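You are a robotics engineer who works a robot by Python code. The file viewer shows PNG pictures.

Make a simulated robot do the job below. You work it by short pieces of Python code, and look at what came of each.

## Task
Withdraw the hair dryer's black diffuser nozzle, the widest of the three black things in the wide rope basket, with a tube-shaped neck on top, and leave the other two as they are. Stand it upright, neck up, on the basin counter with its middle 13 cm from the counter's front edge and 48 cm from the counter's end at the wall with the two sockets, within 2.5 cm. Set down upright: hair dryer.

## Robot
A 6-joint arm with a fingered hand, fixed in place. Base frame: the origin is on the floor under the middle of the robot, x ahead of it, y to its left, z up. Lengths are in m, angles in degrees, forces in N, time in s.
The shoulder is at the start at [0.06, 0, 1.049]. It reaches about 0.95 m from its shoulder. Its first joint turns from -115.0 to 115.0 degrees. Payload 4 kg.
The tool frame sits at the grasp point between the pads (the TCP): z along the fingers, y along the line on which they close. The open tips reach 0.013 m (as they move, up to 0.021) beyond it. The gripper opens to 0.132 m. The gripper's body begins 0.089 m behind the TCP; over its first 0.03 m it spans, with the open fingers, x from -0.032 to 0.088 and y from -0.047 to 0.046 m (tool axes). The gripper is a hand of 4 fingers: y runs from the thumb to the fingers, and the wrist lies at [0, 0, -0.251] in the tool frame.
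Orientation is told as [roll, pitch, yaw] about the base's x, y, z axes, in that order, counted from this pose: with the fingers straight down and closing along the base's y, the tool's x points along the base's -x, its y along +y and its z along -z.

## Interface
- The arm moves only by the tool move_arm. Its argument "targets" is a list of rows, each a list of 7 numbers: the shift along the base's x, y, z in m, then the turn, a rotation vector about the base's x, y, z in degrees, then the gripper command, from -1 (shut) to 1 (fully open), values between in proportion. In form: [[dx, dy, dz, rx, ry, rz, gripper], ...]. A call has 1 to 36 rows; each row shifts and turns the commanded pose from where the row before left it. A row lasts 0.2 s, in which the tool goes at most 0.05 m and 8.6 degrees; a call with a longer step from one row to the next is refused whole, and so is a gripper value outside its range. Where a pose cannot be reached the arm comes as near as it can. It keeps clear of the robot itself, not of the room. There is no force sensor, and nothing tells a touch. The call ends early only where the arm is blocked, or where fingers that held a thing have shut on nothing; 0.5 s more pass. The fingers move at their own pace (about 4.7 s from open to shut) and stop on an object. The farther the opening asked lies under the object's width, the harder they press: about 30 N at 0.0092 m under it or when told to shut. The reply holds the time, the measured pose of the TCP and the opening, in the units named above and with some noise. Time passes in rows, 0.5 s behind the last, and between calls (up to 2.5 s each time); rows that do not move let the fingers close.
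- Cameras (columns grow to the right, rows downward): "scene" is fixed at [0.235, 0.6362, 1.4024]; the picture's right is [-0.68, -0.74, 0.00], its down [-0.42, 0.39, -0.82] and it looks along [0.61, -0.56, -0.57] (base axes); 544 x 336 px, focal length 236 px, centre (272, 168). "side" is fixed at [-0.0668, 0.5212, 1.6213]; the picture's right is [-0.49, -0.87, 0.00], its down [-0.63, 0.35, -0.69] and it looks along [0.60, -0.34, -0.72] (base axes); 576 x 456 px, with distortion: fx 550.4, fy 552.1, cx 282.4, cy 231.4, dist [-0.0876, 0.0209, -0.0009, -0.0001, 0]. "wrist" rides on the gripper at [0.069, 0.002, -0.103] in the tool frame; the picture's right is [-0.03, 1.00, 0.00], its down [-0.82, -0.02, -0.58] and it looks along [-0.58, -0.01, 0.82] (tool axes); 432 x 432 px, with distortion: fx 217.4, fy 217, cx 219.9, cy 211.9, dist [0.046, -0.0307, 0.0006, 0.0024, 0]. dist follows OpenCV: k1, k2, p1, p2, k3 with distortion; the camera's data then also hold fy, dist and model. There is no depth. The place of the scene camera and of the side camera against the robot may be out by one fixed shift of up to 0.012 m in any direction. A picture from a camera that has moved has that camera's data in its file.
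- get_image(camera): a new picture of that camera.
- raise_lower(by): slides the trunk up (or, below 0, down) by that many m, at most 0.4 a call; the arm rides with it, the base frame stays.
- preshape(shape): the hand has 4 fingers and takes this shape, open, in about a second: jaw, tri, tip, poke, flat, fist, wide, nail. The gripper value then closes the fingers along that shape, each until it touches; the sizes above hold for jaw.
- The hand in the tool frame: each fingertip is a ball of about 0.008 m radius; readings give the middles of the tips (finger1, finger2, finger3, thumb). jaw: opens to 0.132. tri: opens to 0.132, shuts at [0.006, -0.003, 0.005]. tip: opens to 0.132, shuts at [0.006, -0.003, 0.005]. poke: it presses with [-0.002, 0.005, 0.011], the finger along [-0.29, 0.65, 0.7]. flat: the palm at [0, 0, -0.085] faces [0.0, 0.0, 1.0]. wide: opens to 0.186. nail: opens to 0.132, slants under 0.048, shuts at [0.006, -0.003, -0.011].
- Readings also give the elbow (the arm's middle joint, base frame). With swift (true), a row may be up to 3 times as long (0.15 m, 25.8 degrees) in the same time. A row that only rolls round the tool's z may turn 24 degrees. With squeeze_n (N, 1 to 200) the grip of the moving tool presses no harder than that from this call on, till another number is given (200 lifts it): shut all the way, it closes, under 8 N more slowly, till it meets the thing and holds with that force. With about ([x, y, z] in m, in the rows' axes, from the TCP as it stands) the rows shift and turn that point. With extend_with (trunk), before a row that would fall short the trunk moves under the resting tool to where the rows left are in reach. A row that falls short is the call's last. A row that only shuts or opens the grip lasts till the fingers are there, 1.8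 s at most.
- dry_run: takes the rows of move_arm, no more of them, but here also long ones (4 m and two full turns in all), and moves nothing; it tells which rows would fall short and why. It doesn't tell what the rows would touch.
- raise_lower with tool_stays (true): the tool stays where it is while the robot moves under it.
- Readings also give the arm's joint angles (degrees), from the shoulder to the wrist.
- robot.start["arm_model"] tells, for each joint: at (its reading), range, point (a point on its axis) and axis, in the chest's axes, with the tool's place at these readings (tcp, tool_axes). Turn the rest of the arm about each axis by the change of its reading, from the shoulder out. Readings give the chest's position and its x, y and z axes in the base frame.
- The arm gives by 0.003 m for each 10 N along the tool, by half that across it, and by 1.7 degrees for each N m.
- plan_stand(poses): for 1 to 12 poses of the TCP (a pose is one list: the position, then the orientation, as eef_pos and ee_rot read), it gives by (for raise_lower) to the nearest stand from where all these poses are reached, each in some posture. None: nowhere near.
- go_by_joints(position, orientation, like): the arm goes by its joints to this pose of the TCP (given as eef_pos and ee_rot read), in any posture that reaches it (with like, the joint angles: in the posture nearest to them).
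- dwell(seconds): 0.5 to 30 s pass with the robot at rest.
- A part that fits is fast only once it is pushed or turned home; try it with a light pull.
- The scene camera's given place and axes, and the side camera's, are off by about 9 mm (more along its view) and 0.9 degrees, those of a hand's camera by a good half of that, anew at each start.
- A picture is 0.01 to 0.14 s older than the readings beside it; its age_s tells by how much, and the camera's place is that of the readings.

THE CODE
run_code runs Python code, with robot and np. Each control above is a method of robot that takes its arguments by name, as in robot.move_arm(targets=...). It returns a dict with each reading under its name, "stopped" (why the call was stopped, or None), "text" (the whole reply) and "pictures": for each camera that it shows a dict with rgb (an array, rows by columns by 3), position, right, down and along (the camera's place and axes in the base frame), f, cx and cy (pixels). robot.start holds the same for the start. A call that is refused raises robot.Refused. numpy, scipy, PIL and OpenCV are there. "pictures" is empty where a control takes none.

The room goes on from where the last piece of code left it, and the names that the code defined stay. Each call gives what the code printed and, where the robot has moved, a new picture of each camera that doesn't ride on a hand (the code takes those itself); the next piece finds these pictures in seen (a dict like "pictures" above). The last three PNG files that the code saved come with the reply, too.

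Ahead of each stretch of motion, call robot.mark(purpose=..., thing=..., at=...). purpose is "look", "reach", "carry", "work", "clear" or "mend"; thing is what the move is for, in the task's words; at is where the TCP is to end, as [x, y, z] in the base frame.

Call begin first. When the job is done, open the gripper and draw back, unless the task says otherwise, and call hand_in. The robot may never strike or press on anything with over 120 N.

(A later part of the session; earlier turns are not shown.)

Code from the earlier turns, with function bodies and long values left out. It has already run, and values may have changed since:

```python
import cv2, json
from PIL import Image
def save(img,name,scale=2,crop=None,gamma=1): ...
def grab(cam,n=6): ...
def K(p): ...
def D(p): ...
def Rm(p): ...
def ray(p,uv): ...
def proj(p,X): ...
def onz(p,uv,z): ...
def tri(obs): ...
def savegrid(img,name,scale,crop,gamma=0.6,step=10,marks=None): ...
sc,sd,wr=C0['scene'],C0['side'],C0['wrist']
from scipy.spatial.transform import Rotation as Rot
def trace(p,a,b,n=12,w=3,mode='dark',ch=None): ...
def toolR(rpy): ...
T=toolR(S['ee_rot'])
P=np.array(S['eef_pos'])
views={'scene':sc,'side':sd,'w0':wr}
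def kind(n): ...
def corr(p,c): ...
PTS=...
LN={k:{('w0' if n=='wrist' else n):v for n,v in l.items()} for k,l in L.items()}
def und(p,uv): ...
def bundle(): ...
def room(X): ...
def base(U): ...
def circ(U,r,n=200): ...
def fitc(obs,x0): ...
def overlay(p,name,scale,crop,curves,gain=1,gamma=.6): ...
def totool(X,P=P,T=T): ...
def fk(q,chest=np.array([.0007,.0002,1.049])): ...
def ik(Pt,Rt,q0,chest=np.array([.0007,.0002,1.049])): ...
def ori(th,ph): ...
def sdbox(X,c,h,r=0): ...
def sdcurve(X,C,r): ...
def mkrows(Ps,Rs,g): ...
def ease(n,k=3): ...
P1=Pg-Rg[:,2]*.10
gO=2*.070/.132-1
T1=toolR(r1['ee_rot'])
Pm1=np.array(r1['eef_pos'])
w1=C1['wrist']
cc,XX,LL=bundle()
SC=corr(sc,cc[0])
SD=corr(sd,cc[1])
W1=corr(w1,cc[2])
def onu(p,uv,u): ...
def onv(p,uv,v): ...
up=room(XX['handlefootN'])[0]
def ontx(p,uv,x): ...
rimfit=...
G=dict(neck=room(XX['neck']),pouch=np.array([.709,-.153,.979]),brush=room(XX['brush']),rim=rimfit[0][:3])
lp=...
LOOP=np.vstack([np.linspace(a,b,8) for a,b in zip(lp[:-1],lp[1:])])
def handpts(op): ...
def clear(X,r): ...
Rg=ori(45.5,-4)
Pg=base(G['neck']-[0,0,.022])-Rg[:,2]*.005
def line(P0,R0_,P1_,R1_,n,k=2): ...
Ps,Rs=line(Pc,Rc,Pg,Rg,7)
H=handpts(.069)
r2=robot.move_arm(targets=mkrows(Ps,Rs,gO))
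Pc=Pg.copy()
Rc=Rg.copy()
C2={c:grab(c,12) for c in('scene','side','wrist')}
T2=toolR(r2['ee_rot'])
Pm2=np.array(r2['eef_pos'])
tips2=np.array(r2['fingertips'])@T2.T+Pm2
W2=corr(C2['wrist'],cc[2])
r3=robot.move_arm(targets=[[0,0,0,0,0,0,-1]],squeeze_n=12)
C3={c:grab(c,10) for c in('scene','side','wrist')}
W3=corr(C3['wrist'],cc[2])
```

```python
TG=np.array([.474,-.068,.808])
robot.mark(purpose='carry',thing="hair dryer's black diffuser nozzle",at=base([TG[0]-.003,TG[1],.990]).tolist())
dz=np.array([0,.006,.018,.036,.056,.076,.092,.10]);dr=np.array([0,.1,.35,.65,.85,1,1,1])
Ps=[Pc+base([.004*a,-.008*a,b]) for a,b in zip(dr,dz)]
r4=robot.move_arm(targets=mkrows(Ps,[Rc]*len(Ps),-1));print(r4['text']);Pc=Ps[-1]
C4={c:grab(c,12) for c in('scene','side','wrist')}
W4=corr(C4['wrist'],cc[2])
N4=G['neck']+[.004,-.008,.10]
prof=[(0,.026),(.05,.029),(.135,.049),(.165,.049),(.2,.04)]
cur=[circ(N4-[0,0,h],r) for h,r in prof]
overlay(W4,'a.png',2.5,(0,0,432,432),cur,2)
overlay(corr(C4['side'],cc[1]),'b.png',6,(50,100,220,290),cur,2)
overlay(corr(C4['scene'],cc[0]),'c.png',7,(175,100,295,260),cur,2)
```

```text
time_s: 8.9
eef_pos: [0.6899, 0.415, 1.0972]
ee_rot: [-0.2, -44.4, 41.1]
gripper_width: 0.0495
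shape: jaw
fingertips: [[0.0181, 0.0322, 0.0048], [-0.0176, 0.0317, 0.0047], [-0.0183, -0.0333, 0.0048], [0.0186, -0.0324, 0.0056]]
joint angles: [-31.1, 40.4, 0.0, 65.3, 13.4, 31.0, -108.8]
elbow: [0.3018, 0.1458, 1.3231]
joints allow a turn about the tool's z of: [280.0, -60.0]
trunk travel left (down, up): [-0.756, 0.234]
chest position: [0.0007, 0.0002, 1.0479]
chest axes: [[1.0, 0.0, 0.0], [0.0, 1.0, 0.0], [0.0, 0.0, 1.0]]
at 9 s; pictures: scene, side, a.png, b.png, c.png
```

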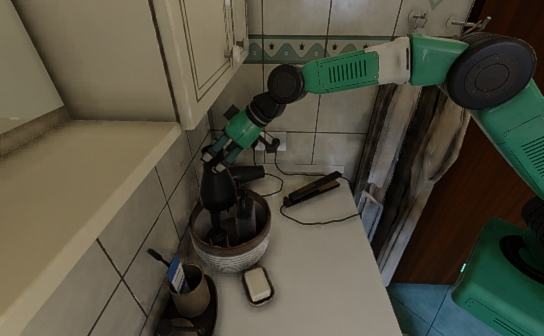

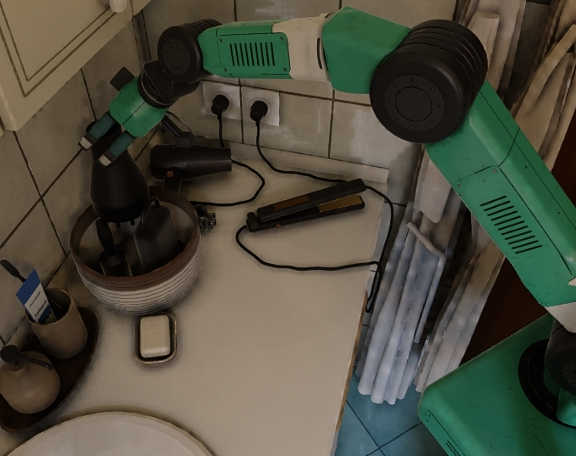

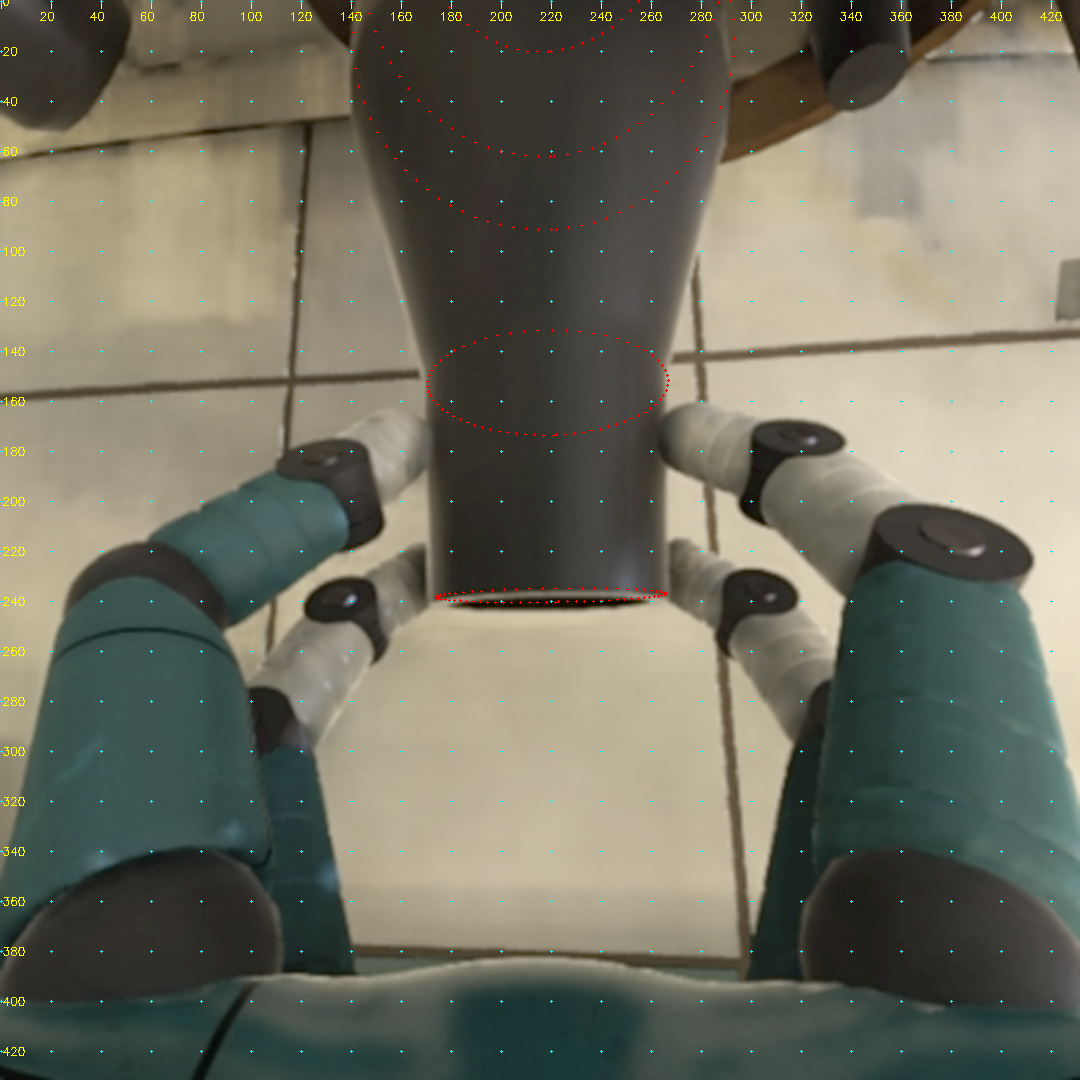

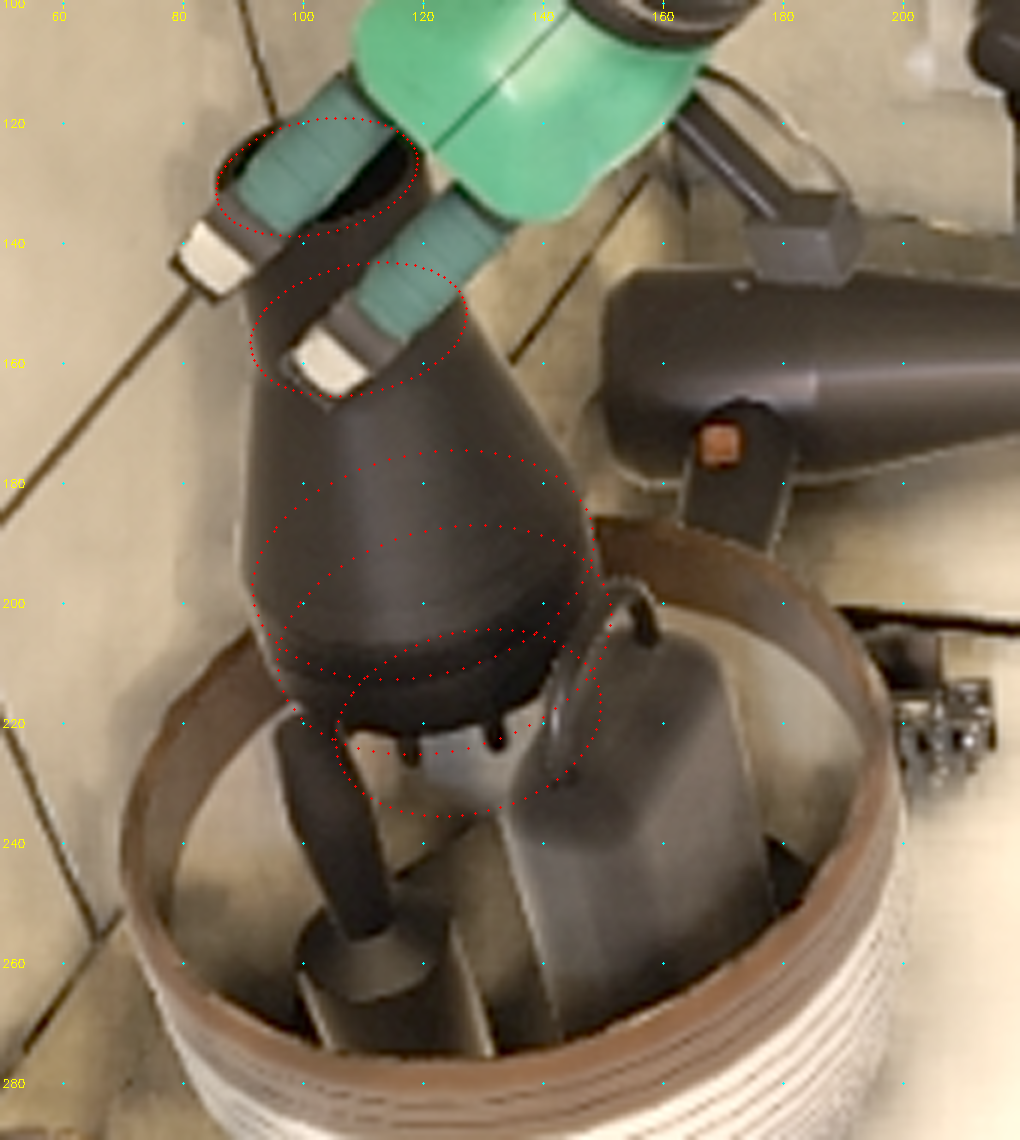

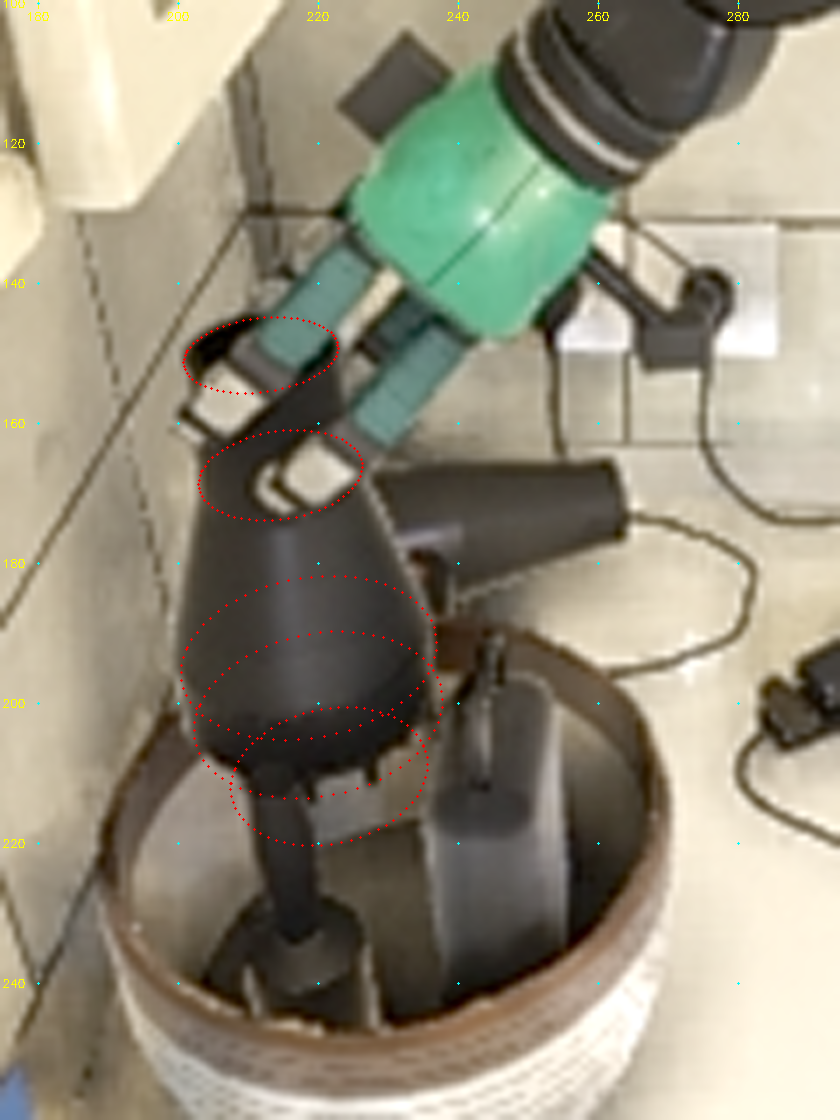

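```python
for a,b in[((118,226.3),(218.5,213)),((132.5,223.8),(227.5,211.2))]:
    X,r=tri([(SD,a),(SC,b)]);print((room(X)-N4).round(4),r)
# diffuser points in the tool frame
Ntool=totool(base(G['neck']),Pg,Rg);Atool=np.array([0,0,1.])@Rg
DP=np.vstack([totool(circ(G['neck']-[0,0,h],r,40),Pg,Rg) for h,r in[(0,.026),(.025,.028),(.05,.029),(.08,.038),(.1,.044),(.125,.051),(.145,.052),(.165,.05),(.18,.043),(.2,.043)]])
H=handpts(.05)
from scipy.interpolate import PchipInterpolator
u0=room(Pc)
WP=np.array([[*u0,45.5,-4],
 [.772,-.206,1.130,40.5,-4],
 [.750,-.232,1.165,36,-6],
 [.700,-.262,1.180,36,-11],
 [.635,-.256,1.176,39,-19],
 [.560,-.205,1.150,43,-28],
 [.500,-.120,1.095,46,-36],
 [.472,-.066,1.020,46.5,-40]])
def path(WP,n,k=3):
    d=np.r_[0,np.cumsum(np.linalg.norm(np.diff(WP[:,:3],axis=0),axis=1)**.75)];f=PchipInterpolator(d/d[-1],WP)(ease(n,k))
    return [base(a[:3]) for a in f],[ori(*a[3:]) for a in f]
Ps,Rs=path(WP,24)
q=r4['joint angles']
for a,b in zip(Ps,Rs):
    q,e=ik(a,b,q);print(room(a).round(3),q.round(0),'hand',list(clear(room(H[:,:3]@b.T+a),H[:,3]).values()),'obj',list(clear(room(DP@b.T+a),0).values()))
savegrid(np.clip(C4['side']['rgb']*3,0,255),'a.png',12,(80,170,160,240),step=10)
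savegrid(np.clip(C4['scene']['rgb']*3,0,255),'b.png',18,(195,180,245,222),step=10)
```

```text
[-0.0008  0.0321 -0.1827] [array([-0.1, -1.2]), array([0.2, 0.7])]
[-0.0224  0.0192 -0.1855] [array([-0. , -0.2]), array([0. , 0.1])]
[ 0.782 -0.195  1.097] [ -31.   40.    0.   65.   14.   31. -109.] hand [105, 83, 86, 136, 44] obj [3, 23, 18, 10, 158]
[ 0.781 -0.196  1.102] [ -31.   40.    0.   66.   14.   30. -110.] hand [110, 87, 91, 141, 42] obj [4, 23, 20, 9, 152]
[ 0.778 -0.199  1.113] [ -30.   38.    0.   68.   16.   28. -112.] hand [119, 94, 102, 151, 34] obj [8, 24, 23, 4, 140]
[ 0.773 -0.205  1.128] [ -30.   36.    0.   70.   20.   26. -115.] hand [131, 104, 119, 165, 28] obj [11, 26, 32, 9, 124]
[ 0.765 -0.215  1.146] [ -28.   34.    0.   72.   24.   24. -120.] hand [146, 118, 139, 181, 25] obj [22, 31, 43, 24, 105]
[ 0.755 -0.228  1.161] [ -27.   32.    0.   75.   27.   22. -123.] hand [159, 130, 159, 195, 28] obj [25, 36, 61, 38, 89]
[ 0.741 -0.24   1.17 ] [ -26.   30.    0.   77.   27.   22. -123.] hand [167, 138, 175, 204, 32] obj [27, 38, 76, 45, 80]
[ 0.721 -0.255  1.177] [ -24.   27.    0.   80.   27.   22. -123.] hand [175, 147, 192, 212, 37] obj [33, 43, 94, 51, 73]
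[ 0.7   -0.262  1.18 ] [ -23.   25.    0.   84.   26.   20. -121.] hand [179, 152, 204, 215, 50] obj [37, 43, 107, 54, 70]
[ 0.678 -0.261  1.179] [ -24.   21.    0.   89.   21.   18. -115.] hand [179, 153, 212, 213, 68] obj [36, 40, 115, 54, 75]
[ 0.654 -0.259  1.178] [ -24.   18.    0.   93.   11.   17. -103.] hand [180, 157, 220, 212, 86] obj [35, 43, 127, 54, 88]
[ 0.632 -0.255  1.176] [-25.  15.   0.  97.   2.  17. -92.] hand [183, 162, 228, 211, 102] obj [40, 51, 140, 53, 104]
[ 0.61  -0.246  1.171] [-26.  13.   0. 101.  -9.  17. -79.] hand [185, 165, 234, 208, 117] obj [45, 61, 150, 50, 123]
[ 0.589 -0.231  1.164] [-29.  10.   0. 106. -21.  17. -65.] hand [186, 168, 238, 204, 134] obj [53, 70, 157, 46, 144]
[ 0.57  -0.214  1.155] [-31.   8.   0. 110. -32.  18. -50.] hand [189, 172, 241, 200, 152] obj [67, 82, 165, 43, 165]
[ 0.553 -0.197  1.146] [-34.   6.   0. 114. -41.  20. -38.] hand [191, 177, 245, 196, 171] obj [82, 96, 173, 46, 184]
[ 0.537 -0.178  1.135] [-38.   4.   0. 117. -49.  23. -27.] hand [194, 182, 247, 193, 191] obj [96, 110, 183, 53, 202]
[ 0.523 -0.157  1.123] [-42.   3.   0. 120. -55.  25. -16.] hand [195, 185, 248, 190, 209] obj [110, 127, 192, 66, 222]
[ 0.51  -0.137  1.109] [-46.   3.   0. 123. -59.  28.  -7.] hand [196, 188, 251, 188, 225] obj [123, 140, 203, 78, 240]
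[ 0.499 -0.119  1.094] [-50.   3.   0. 126. -64.  31.   2.] hand [194, 191, 253, 186, 240] obj [134, 152, 213, 88, 258]
[ 0.49  -0.103  1.077] [-53.   4.   0. 128. -68.  32.  11.] hand [192, 195, 255, 184, 256] obj [144, 163, 223, 98, 276]
[ 0.482 -0.088  1.058] [-57.   6.   0. 131. -72.  34.  19.] hand [191, 199, 258, 178, 273] obj [153, 175, 232, 108, 295]
[ 0.477 -0.077  1.039] [-59.   8.   0. 133. -76.  35.  27.] hand [191, 203, 260, 173, 288] obj [161, 187, 239, 118, 311]
[ 0.473 -0.069  1.027] [-61.   9.   0. 134. -78.  35.  32.] hand [192, 206, 262, 170, 298] obj [165, 195, 243, 124, 323]
[ 0.472 -0.066  1.02 ] [-62.  10.   0. 135. -79.  36.  35.] hand [192, 208, 263, 169, 303] obj [167, 199, 245, 127, 328]
at 9 s; pictures: a.png, b.png
```

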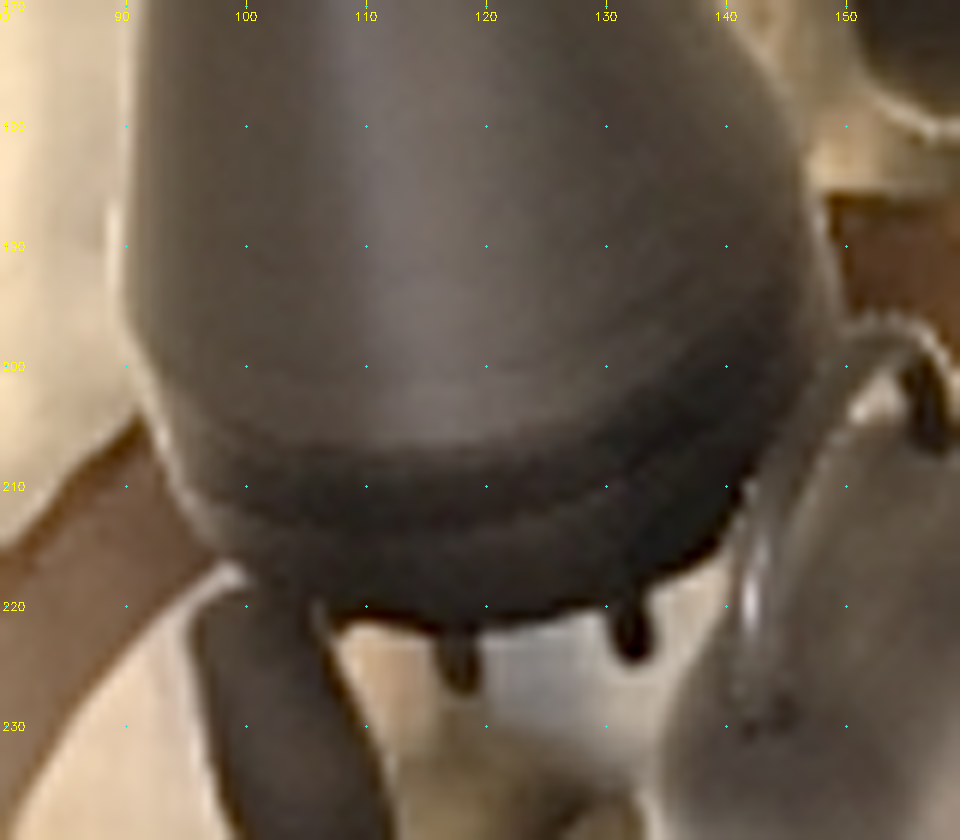

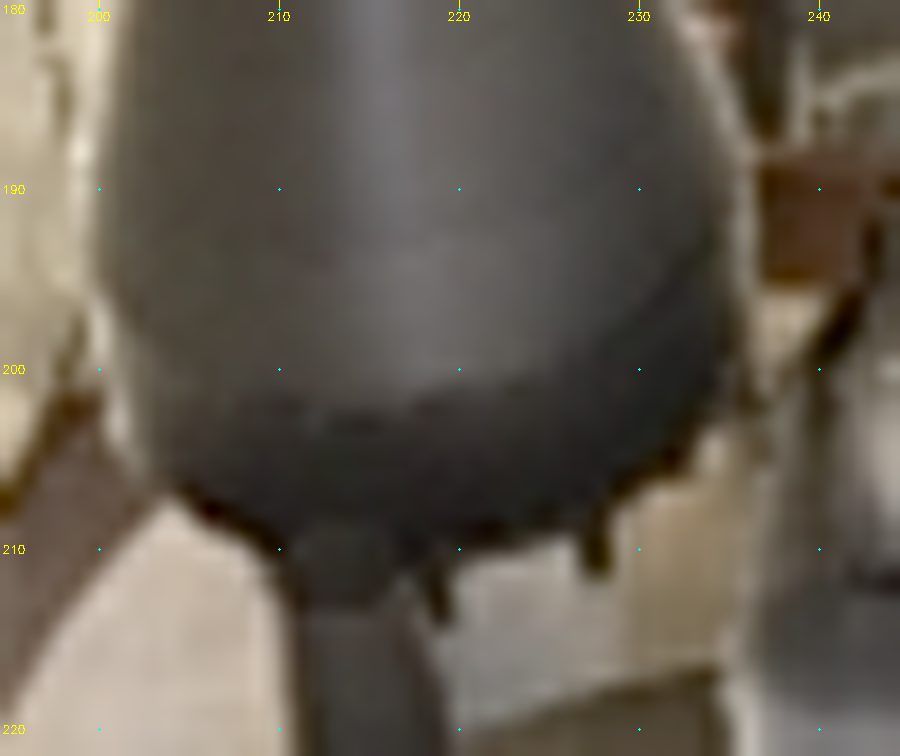

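```python
W0=corr(wr,cc[2])
def poly(p,pts,n=5): return np.vstack([trace(p,a,b,n+2,3)[1:-1] for a,b in zip(pts[:-1],pts[1:])])
cw=poly(wr,[(263,127),(275,130),(295,137),(305,143.5),(316,149.5),(322,156),(330,163),(333,172),(333,190)])
cs=poly(sd,[(368,262.3),(350,265),(330,268),(300,268.5),(280,266.5),(264,263),(250,254),(240,245),(236.5,236)])
cn=poly(sc,[(357,214),(340,220),(325,222.5),(310,223.5),(300,222.5),(290,219),(282,214)])
cw2=poly(wr,[(319,227),(310,223),(297,221),(287,225),(278,231)]);cs2=poly(sd,[(195,202),(215,203.3),(235,203.5),(250,200),(258,192),(262.5,183),(257,173)])
from scipy.spatial import cKDTree
def dense(A): return np.vstack([np.linspace(a,b,20) for a,b in zip(A[:-1],A[1:])])
for z in np.arange(.800,.830,.003):
    f=lambda p,c:np.array([onz(p,u,z) for u in c])
    A=cKDTree(dense(f(SD,cs)));print(round(z,3),(A.query(f(W0,cw[2:-4]))[0].mean()*1000).round(2),(A.query(f(SC,cn[2:]))[0].mean()*1000).round(2),(cKDTree(dense(f(SD,cs2))).query(f(W0,cw2))[0].mean()*1000).round(2))
for z in(.808,.812):
    print('upstand foot',room(onz(SD,(386.5,182.5),z)).round(4),room(onz(SD,(340,176),z)).round(4),room(onz(W0,(199,190),z)).round(4))
    print('front',[room(onz(SD,uv,z)).round(4) for uv in[(366,290),(348,375),(331,452)]],[room(onz(W0,uv,z)).round(4) for uv in LN['FE']['w0'][[2,10,16,19]]],[room(onz(SC,uv,z)).round(4) for uv in LN['FE']['scene'][[0,6,11]]])
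# top view of the counter from the side camera
uu,vv=np.meshgrid(np.arange(.9,.28,-.001),np.arange(-.6,.2,.001));X=base(np.c_[uu.ravel(),vv.ravel(),np.full(uu.size,.81)])
m=proj(SD,X).reshape(*uu.shape,2).astype(np.float32);im=cv2.remap((255*(sd['rgb']/255)**.6).astype(np.uint8),m[...,0],m[...,1],cv2.INTER_CUBIC)
cv2.circle(im,(int((.9-.474)*1000),int((-.066+.6)*1000)),51,(255,0,0),1);cv2.line(im,(556,0),(556,799),(0,255,0),1);cv2.line(im,(0,52),(619,52),(0,255,0),1);Image.fromarray(im).save('a.png')
```

```text
0.8 19.65 3.72 11.17
0.803 17.27 3.27 9.98
0.806 14.89 2.83 8.89
0.809 12.53 2.38 7.77
0.812 10.17 1.91 6.69
0.815 7.81 1.46 5.61
0.818 5.46 0.99 4.5
0.821 3.11 0.54 3.61
0.824 0.93 0.42 3.01
0.827 1.62 0.76 3.05
upstand foot [ 0.3492 -0.5489  0.808 ] [ 0.4541 -0.5425  0.808 ] [ 0.3538 -0.521   0.808 ]
front [array([ 0.3438, -0.2375,  0.808 ]), array([ 0.3427, -0.0555,  0.808 ]), array([0.3425, 0.0779, 0.808 ])] [array([ 0.3429, -0.3793,  0.808 ]), array([ 0.3421, -0.177 ,  0.808 ]), array([ 0.3418, -0.0615,  0.808 ]), array([ 0.3494, -0.0062,  0.808 ])] [array([ 0.3418, -0.2658,  0.808 ]), array([ 0.3457, -0.06  ,  0.808 ]), array([0.3436, 0.0529, 0.808 ])]
upstand foot [ 0.3491 -0.5442  0.812 ] [ 0.4535 -0.5378  0.812 ] [ 0.3525 -0.5191  0.812 ]
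front [array([ 0.3437, -0.2343,  0.812 ]), array([ 0.3427, -0.0532,  0.812 ]), array([0.3424, 0.0796, 0.812 ])] [array([ 0.3417, -0.3785,  0.812 ]), array([ 0.341 , -0.1777,  0.812 ]), array([ 0.3406, -0.0631,  0.812 ]), array([ 0.3482, -0.0082,  0.812 ])] [array([ 0.3437, -0.262 ,  0.812 ]), array([ 0.3475, -0.0576,  0.812 ]), array([0.3455, 0.0545, 0.812 ])]
at 9 s; pictures: a.png
```

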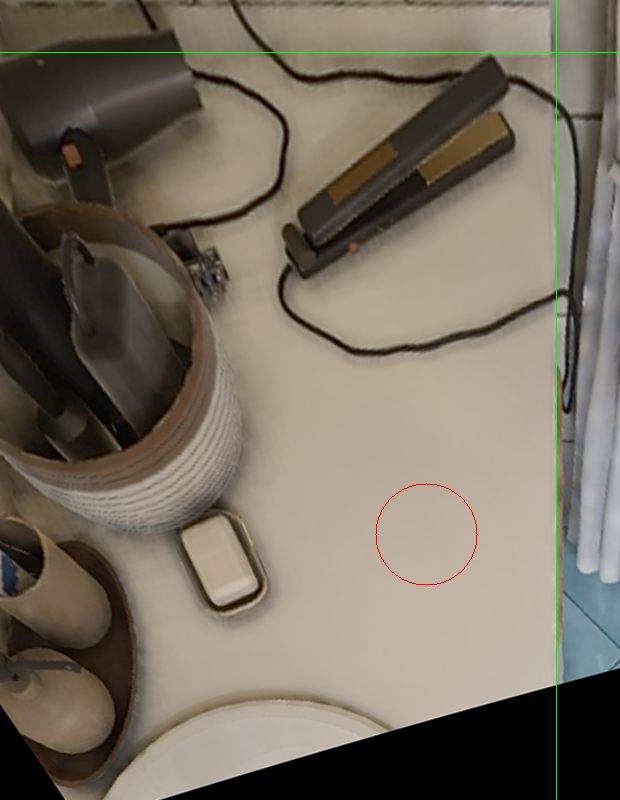

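```python
TG=np.array([.473,-.061,.821])
Re=ori(47,-32);Pe=base([TG[0],TG[1],1.003])-Re[:,2]*.005
WP=np.array([[*u0,45.5,-4],
 [.772,-.205,1.131,41,-4],
 [.750,-.231,1.164,36.5,-6],
 [.700,-.260,1.178,36.5,-10],
 [.635,-.255,1.175,40,-16],
 [.560,-.200,1.150,44,-23],
 [.495,-.105,1.085,46.5,-29],
 [*room(Pe),47,-32]])
Ps,Rs=path(WP,22)
q=r4['joint angles'];mins=[]
for a,b in zip(Ps,Rs):
    q,e=ik(a,b,q);mins.append((min(clear(room(H[:,:3]@b.T+a),H[:,3]).values()),min(clear(room(DP@b.T+a),0).values()),int(q[4]),int(q[5])))
print(mins)
rows=mkrows(Ps,Rs,-1);d=robot.dry_run(targets=rows)['text'];print(d)
assert 'every row is in reach' in d and min(m[0] for m in mins)>20 and min(m[1] for m in mins)>=2 and min(m[3] for m in mins)>12
robot.mark(purpose='carry',thing="hair dryer's black diffuser nozzle",at=[float(Pe[0]),float(Pe[1]),.99])
r5=robot.move_arm(targets=rows);print(r5['text'],r5['stopped'],Pe);Pc=Ps[-1];Rc=Rs[-1]
def look(r):
    C={c:grab(c,14) for c in('scene','side','wrist')}
    V={c:corr(C[c],cc[i]) for i,c in enumerate(('scene','side','wrist'))}
    Tm=toolR(r['ee_rot']);Pm=np.array(r['eef_pos']);Nn=room(Pm+Tm@Ntool);print('neck',Nn.round(4))
    cur=[circ(Nn-[0,0,h],rr) for h,rr in[(0,.026),(.05,.029),(.13,.05),(.187,.03)]]
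    overlay(V['wrist'],'a.png',2,(0,0,432,432),cur,2)
    for c,nm,s,w in(('side','b.png',6,80),('scene','c.png',9,55)):
        m=proj(V[c],base(Nn-[0,0,.1]))[0].astype(int);hh,ww=V[c]['rgb'].shape[:2]
        overlay(V[c],nm,s,(m[0]-w,m[1]-w,min(ww,m[0]+w),min(hh,m[1]+w)),cur,1.4)
    return V
V5=look(r5)
```

```text
[(44, 3, 13, 30), (41, 4, 14, 30), (32, 4, 16, 28), (25, 12, 19, 27), (23, 22, 23, 24), (30, 24, 26, 22), (35, 27, 26, 22), (47, 33, 27, 21), (66, 33, 25, 19), (87, 32, 18, 18), (105, 39, 11, 18), (122, 46, 2, 18), (142, 44, -8, 17), (163, 43, -20, 17), (182, 49, -32, 18), (185, 62, -44, 19), (189, 77, -54, 21), (190, 89, -63, 23), (186, 101, -70, 25), (179, 114, -78, 26), (174, 123, -84, 28), (171, 131, -89, 29), (170, 135, -91, 29)]
every row is in reach
fingertips at the last pose, as now bent (base frame): [[0.356, 0.32, 0.99], [0.381, 0.326, 1.014], [0.396, 0.262, 1.014], [0.37, 0.257, 0.989]]
time_s: 13.7
eef_pos: [0.3723, 0.2914, 1.0052]
ee_rot: [-0.2, -43.0, 13.6]
gripper_width: 0.0495
shape: jaw
fingertips: [[0.0181, 0.0322, 0.0048], [-0.0176, 0.0317, 0.0047], [-0.018, -0.0324, 0.0051], [0.0186, -0.0324, 0.0056]]
joint angles: [-60.1, 9.9, 0.0, 138.8, -92.0, 29.9, 40.1]
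elbow: [0.1141, 0.0893, 1.4258]
joints allow a turn about the tool's z of: [130.0, -210.0]
trunk travel left (down, up): [-0.756, 0.234]
chest position: [0.0008, 0.0002, 1.0479]
chest axes: [[1.0, 0.0, -0.0001], [0.0, 1.0, 0.0], [0.0001, 0.0, 1.0]] None [0.37427243 0.29056091 1.00665677]
neck [ 0.4727 -0.0592  1.0235]
at 14 s; pictures: scene, side, a.png, b.png, c.png
```

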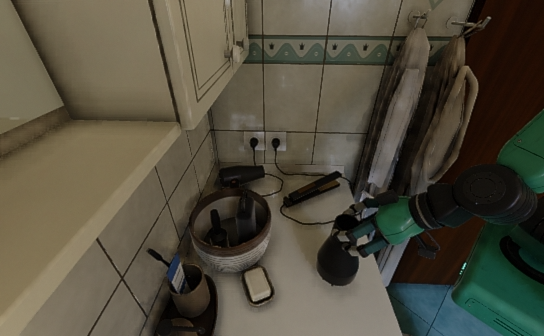

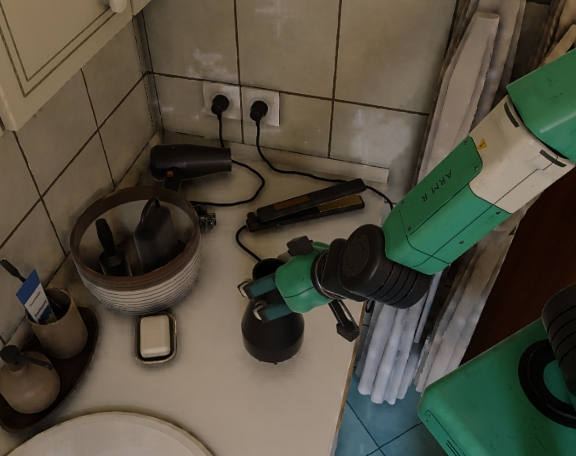

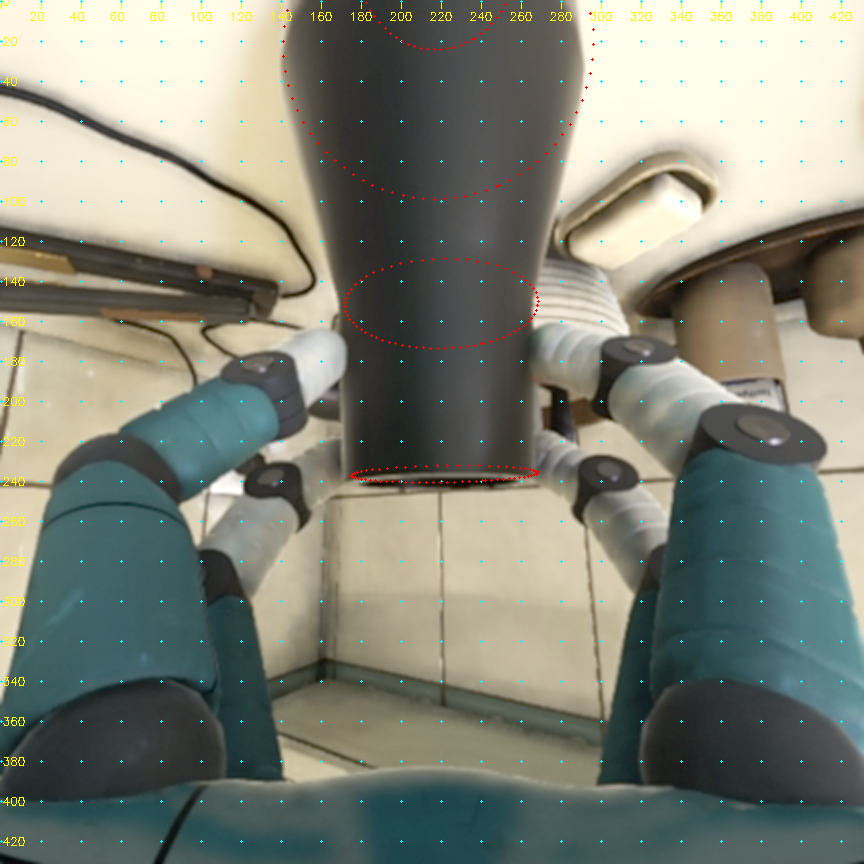

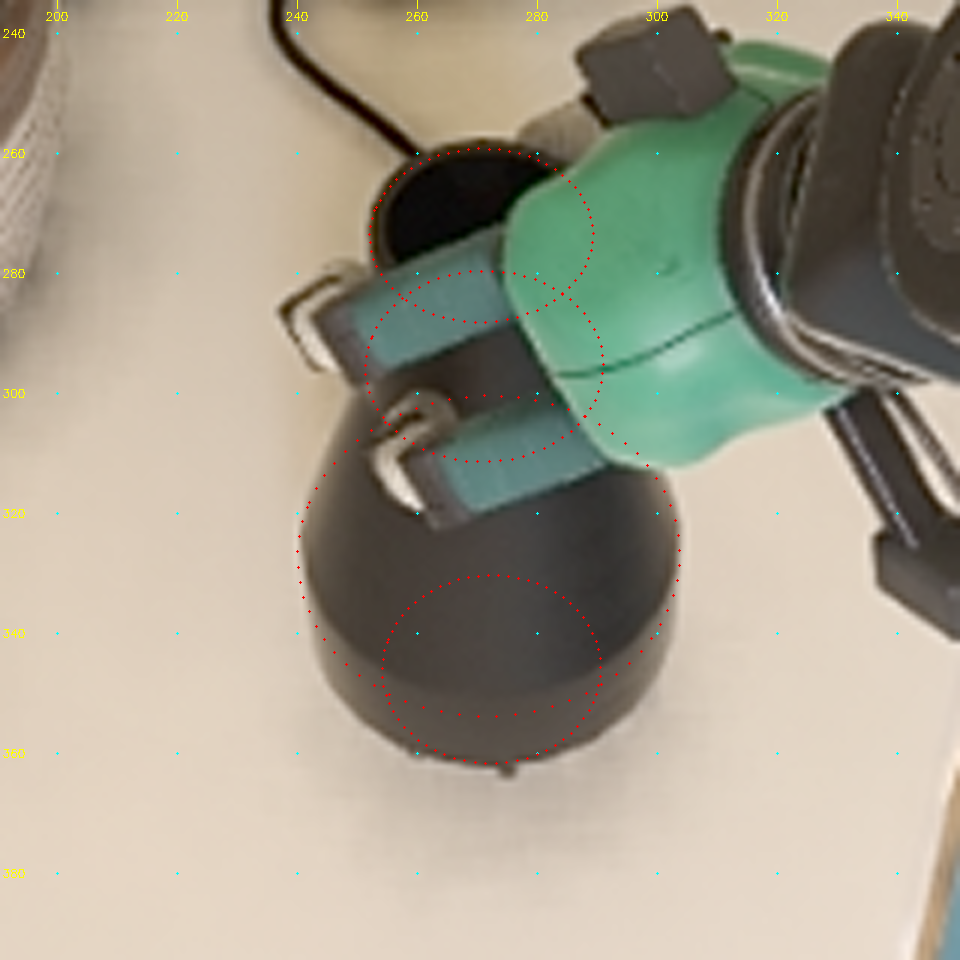

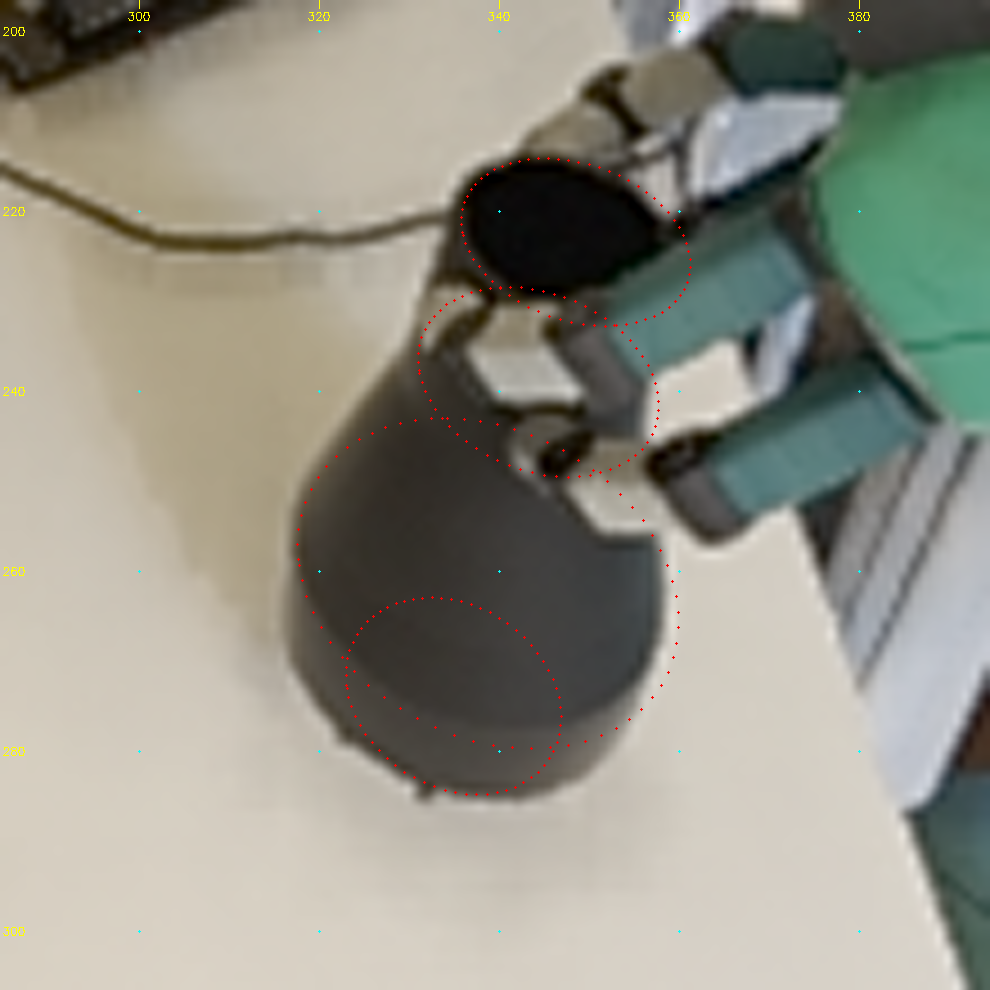

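```python
W5=V5['wrist'];w5=grab('wrist',20)
print(w5['position'],Pc+Rc@totool(wr['position']))
def intool(p,Pm,Tm):
    q=dict(p);q['position']=(np.array(p['position'])-Pm)@Tm
    for k in('right','down','along'): q[k]=np.array(p[k])@Tm
    return q
camT=intool(C2['wrist'],Pg,Rg)
mounts=[intool(wr,P,T),intool(w1,Pm1,T1),intool(C2['wrist'],Pm2,T2),intool(C4['wrist'],np.array(r4['eef_pos']),toolR(r4['ee_rot']))]
mp=np.mean([m['position'] for m in mounts[1:]],0);mR=Rm({k:np.mean([m[k] for m in mounts],0) for k in('right','down','along')});print([m['position'].round(4) for m in mounts])
def posefrom(w):
    Tm=Rm(w).T@mR;return np.array(w['position'])-Tm@mp,Tm
P3,T3=posefrom(C3['wrist']);P4,T4=posefrom(C4['wrist']);P5,T5=posefrom(w5);print(P3,P4,P5)
for o in[((118,226.5),(218.6,213.5),(260,360.6),(323,278.7)),((132.4,224),(227.5,211.2),(275,363.6),(331.7,285))]:
    X,r=tri([(intool(SD,P4,T4),o[0]),(intool(SC,P4,T4),o[1]),(intool(SD,P5,T5),o[2]),(intool(SC,P5,T5),o[3])]);print(room(P5+T5@X).round(4),room(P3+T3@X).round(4),r)
    print('  two',room(tri([(SD,o[2]),(SC,o[3])])[0]).round(4))
c5=poly(w5,[(3,45),(20,50),(40,60),(60,69),(80,77),(100,88),(120,99),(140,111),(150,126)])
W5=corr(w5,cc[2])
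for z in np.arange(.816,.832,.002):
    f=lambda p,c:np.array([onz(p,u,z) for u in c])
    print(round(z,3),(cKDTree(dense(f(SD,cs))).query(f(W5,c5))[0].mean()*1000).round(2),(cKDTree(dense(f(W0,cw))).query(f(W5,c5))[0].mean()*1000).round(2))
print(proj(W5,XX['redbtn']))
savegrid(w5['rgb'],'a.png',3,(0,0,432,260),gamma=.9,step=20,marks=c5)
```

```text
[0.255  0.2647 1.0349] [0.25574785 0.26430282 1.03360648]
[array([ 0.0704,  0.0011, -0.1025]), array([ 0.0694,  0.0033, -0.1036]), array([ 0.0702,  0.0017, -0.1041]), array([ 0.069 ,  0.0016, -0.1039])]
[0.68107392 0.41836733 0.99595965] [0.6904776  0.41489471 1.09765722] [0.37386091 0.29081661 1.00637271]
[ 0.4898 -0.0484  0.8183] [ 0.7946 -0.1679  0.8082] [array([-1. ,  0.7]), array([-2.8,  2.3]), array([ 0.9, -5.9]), array([4.8, 2.4])]
  two [ 0.4954 -0.0628  0.7888]
[ 0.4652 -0.0425  0.8206] [ 0.77   -0.1741  0.81  ] [array([-1.8,  2.7]), array([-2.7,  2.8]), array([-0.9, -3.2]), array([ 6.3, -1.8])]
  two [ 0.4704 -0.0645  0.7721]
0.816 6.12 13.08
0.818 5.37 10.77
0.82 4.63 8.45
0.822 3.89 6.12
0.824 3.14 3.79
0.826 2.39 1.47
0.828 1.65 1.11
0.83 1.01 3.23
0.832 0.68 5.59
[[ 99.6555781  133.29193865]]
at 14 s; pictures: a.png
```

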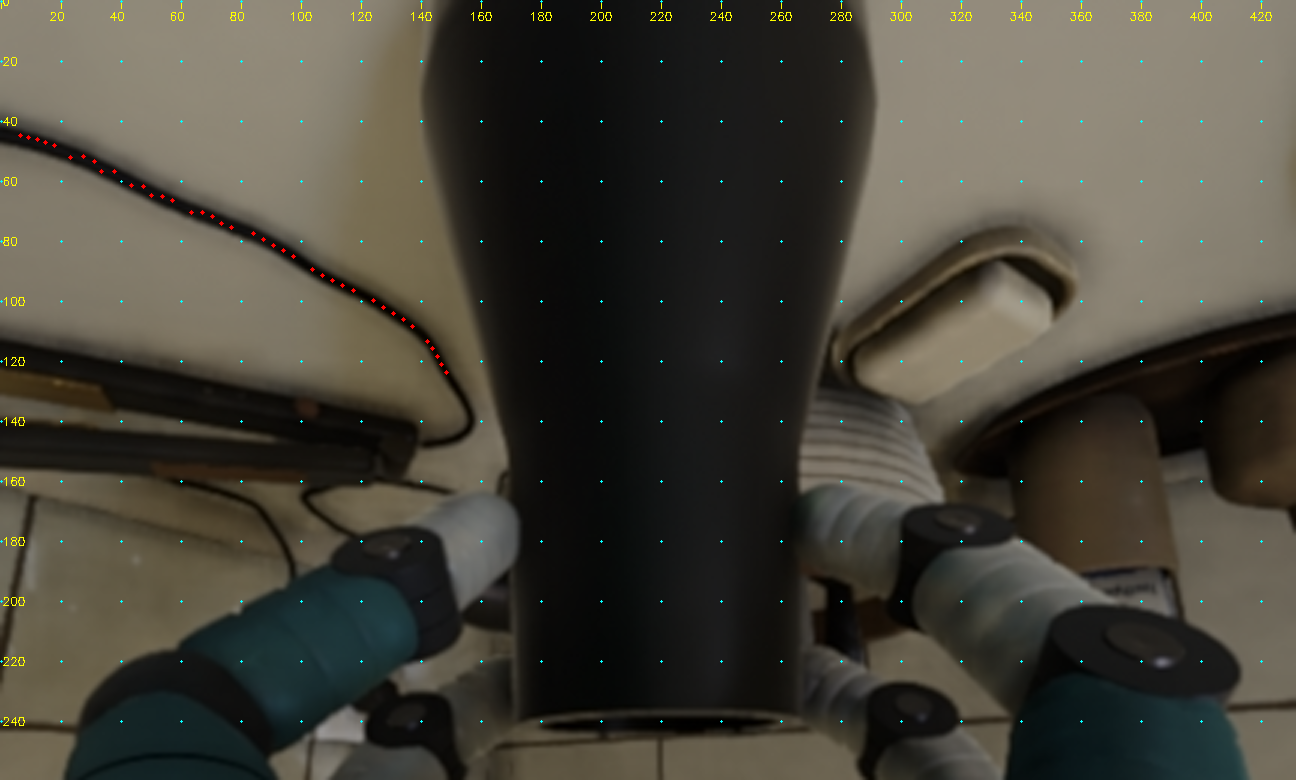

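```python
views.update(w2=C2['wrist'],w4=C4['wrist'],w5=w5)
PTS['backtile'].update(w4=(279.2,141.5),w2=(276,229.3));PTS['neck']['w2']=(216.6,239.8)
PTS['backtile3']={'w4':(116,151.5),'w1':(125.5,191.7),'w2':(104.5,234.3)}
PTS['redbtn']['w5']=(102,135.7);PTS['brush']['w4']=(346.5,29.5)
PTS['tileAbot']={'scene':(311.3,163.8),'side':(328.5,157.5),'w0':(226.5,231.5),'w5':(10.7,165.3)}
PTS.pop('cordedge');PTS.pop('glint');FEw=LN['FE'].pop('w0')
LN['VA']['w5']=trace(w5,(10,170),(4,205),5)
import io,contextlib
with contextlib.redirect_stdout(io.StringIO()) as o: cc,XX,LL=bundle()
print('\n'.join(l for l in o.getvalue().split('\n') if l[:4] in('cost','tile','redb','neck','back','brus','FE [','UP [') or l[:2] in('[[',' [')))
SC=corr(sc,cc[0]);SD=corr(sd,cc[1]);W0=corr(wr,cc[2]);W5=corr(w5,cc[2])
for z in np.arange(.822,.834,.002):
    f=lambda p,c:np.array([onz(p,u,z) for u in c])
    print(round(z,3),[(cKDTree(dense(f(*a))).query(f(*b))[0].mean()*1000).round(2) for a,b in[((SD,cs),(W5,c5)),((W0,cw),(W5,c5)),((SD,cs),(W0,cw[2:-4]))]])
for ob in[[(intool(SD,P4,T4),(118,226.5)),(intool(SC,P4,T4),(218.6,213.8)),(intool(SD,P5,T5),(260,360.2)),(intool(SC,P5,T5),(331.7,285))],[(intool(SD,P4,T4),(132.4,224)),(intool(SC,P4,T4),(227.5,211.2)),(intool(SD,P5,T5),(275,363.4))]]:
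    X,r=tri(ob);print(room(P5+T5@X).round(4),room(P3+T3@X).round(4),r)
z=.825
print('upstand foot',room(onz(SD,(386.5,182.5),z)).round(4),room(onz(SD,(340,176),z)).round(4))
print('front',[room(onz(SD,uv,z)).round(4) for uv in[(366,290),(348,375),(331,452)]],[room(onz(W0,uv,z)).round(4) for uv in FEw[[2,10,16]]],[room(onz(SC,uv,z)).round(4) for uv in LN['FE']['scene'][[0,6,11]]])
```

```text
cost 25.067285106255117 357 98
[[-3.97  4.46 -7.02 -0.15 -0.02  0.12]
 [-3.15 -3.88  9.38  0.02 -0.05 -0.05]
 [ 0.03 -0.31 -0.88 -0.07  0.01 -0.11]]
tileA [ 0.7334 -0.0475  0.9988] uv [ 0.485  -0.5522  0.9988] [2.5 1.7 2.3] {'scene': [-0.2, -0.2], 'side': [0.2, 0.4], 'w0': [0.1, 0.4]}
tileB [0.8734 0.0947 0.9998] uv [ 0.6846 -0.5506  0.9998] [3.  1.7 2.3] {'scene': [0.3, 0.0], 'side': [-0.2, 0.2], 'w0': [-0.1, 0.2]}
redbtn [0.6203 0.1461 0.8314] uv [ 0.542  -0.3353  0.8314] [2.2 1.3 2.1] {'scene': [-0.5, 0.3], 'side': [0.2, -0.4], 'w0': [1.4, 0.6], 'w5': [-0.5, -0.6]}
neck [0.6861 0.4194 1.0148] uv [ 0.7817 -0.1886  1.0148] [1.  0.8 0.5] {'scene': [0.4, 0.3], 'side': [0.0, 0.4], 'w1': [-1.4, 0.3], 'w2': [0.5, -0.0]}
backtile [0.7309 0.5415 0.9982] uv [ 0.8997 -0.1339  0.9982] [0.9 1.1 0.7] {'scene': [-0.0, 0.0], 'side': [0.1, -0.8], 'w1': [-0.6, -0.6], 'w4': [0.0, 0.4], 'w2': [0.8, -0.2]}
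brush [0.631  0.4678 0.9914] uv [ 0.7769 -0.1154  0.9914] [0.9 1.6 1.6] {'scene': [0.7, 0.8], 'side': [0.2, 0.3], 'w1': [-0.6, 0.2], 'w4': [0.2, 0.2]}
backtile3 [0.8705 0.4006 0.9991] uv [ 0.8989 -0.3323  0.9991] [2.7 1.  1. ] {'w4': [-0.6, 0.1], 'w1': [0.1, -0.3], 'w2': [0.5, 0.1]}
tileAbot [ 0.7332 -0.0463  0.8501] uv [ 0.4857 -0.5512  0.8501] [2.6 2.1 2.4] {'scene': [0.3, -0.1], 'side': [-0.2, -0.6], 'w0': [0.7, 0.3], 'w5': [-0.2, -0.7]}
UP [ 0.6365 -0.1425  0.8479] [0.8713 0.0937 0.8493] [ 0.3493 -0.5508  0.8479] [ 0.6824 -0.5499  0.8493]
FE [ 0.6245 -0.1355  0.8138] [0.1539 0.3339 0.8138] [ 0.3458 -0.5374  0.8138] [0.3449 0.1273 0.8138]
0.822 [np.float64(1.46), np.float64(3.27), np.float64(2.04)]
0.824 [np.float64(1.02), np.float64(1.02), np.float64(0.58)]
0.826 [np.float64(0.78), np.float64(1.48), np.float64(1.21)]
0.828 [np.float64(1.03), np.float64(3.71), np.float64(2.66)]
0.83 [np.float64(1.64), np.float64(6.05), np.float64(4.22)]
0.832 [np.float64(2.37), np.float64(8.4), np.float64(5.77)]
0.834 [np.float64(3.13), np.float64(10.75), np.float64(7.33)]
[ 0.4844 -0.0272  0.8416] [ 0.7794 -0.1516  0.8311] [array([-0.6,  0.1]), array([0.1, 0.6]), array([-0.1, -0.6]), array([ 0.7, -0.3])]
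[ 0.4588 -0.0264  0.8438] [ 0.7563 -0.1627  0.8328] [array([-0.4,  0.1]), array([0.3, 0.1]), array([ 0.1, -0.4])]
upstand foot [ 0.3493 -0.5298  0.825 ] [ 0.4519 -0.5237  0.825 ]
front [array([ 0.344 , -0.2249,  0.825 ]), array([ 0.343 , -0.0468,  0.825 ]), array([0.3428, 0.0838, 0.825 ])] [array([ 0.3348, -0.3767,  0.825 ]), array([ 0.3353, -0.181 ,  0.825 ]), array([ 0.3356, -0.0694,  0.825 ])] [array([ 0.3496, -0.2511,  0.825 ]), array([ 0.3527, -0.0512,  0.825 ]), array([0.3503, 0.0585, 0.825 ])]
at 14 s; pictures: none, as the robot has not moved
```

```python
robot.mark(purpose='carry',thing="hair dryer's black diffuser nozzle",at=(Pc-[0,0,.0195]).tolist())
r6=robot.move_arm(targets=[[0,0,-d,0,0,0,-1] for d in(.005,.006,.004,.003,.0015)]);Pc=Pc-[0,0,.0195];print(r6['text'],Pc)
V6=look(r6);w6=grab('wrist',20);P6,T6=posefrom(w6);print('give',(P6-P5+[0,0,.0195]).round(4),np.degrees(Rot.from_matrix(T6@T5.T).as_rotvec()).round(2))
Image.fromarray(np.hstack([cv2.resize((255*(w['rgb'][0:260,130:305]/255)**.5).astype(np.uint8),None,fx=4,fy=4,interpolation=cv2.INTER_CUBIC) for w in(w5,w6)])).save('a.png')
for w in(w5,w6): print(trace(w,(210,244),(230,244),3,4,'edge')[:,1].round(1),trace(w,(140,28),(140,36),2,6,'edge')[:,0].round(1),trace(w,(291,28),(291,36),2,6,'edge')[:,0].round(1))
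```

```text
time_s: 15.0
eef_pos: [0.3712, 0.2909, 0.9861]
ee_rot: [-0.1, -43.1, 13.4]
gripper_width: 0.0494
shape: jaw
fingertips: [[0.0181, 0.0322, 0.0048], [-0.0176, 0.0317, 0.0047], [-0.0187, -0.0327, 0.0053], [0.0186, -0.0324, 0.0056]]
joint angles: [-59.9, 12.7, 0.0, 140.4, -99.8, 30.3, 48.9]
elbow: [0.1204, 0.1026, 1.4207]
joints allow a turn about the tool's z of: [120.0, -220.0]
trunk travel left (down, up): [-0.756, 0.234]
chest position: [0.0007, 0.0001, 1.048]
chest axes: [[1.0, 0.0, 0.0], [0.0, 1.0, 0.0001], [0.0, -0.0001, 1.0]] [0.37427243 0.29056091 0.98715677]
neck [ 0.4716 -0.0588  1.0044]
give [-0.0008 -0.0015  0.    ] [ 0.11 -0.05 -0.22]
[246.5 246.3 245.1] [140.4 140.2] [291.1 291.5]
[244.  243.9 243.7] [141.2 140.8] [291.4 292. ]
at 15 s; pictures: scene, side, b.png, c.png, a.png
```

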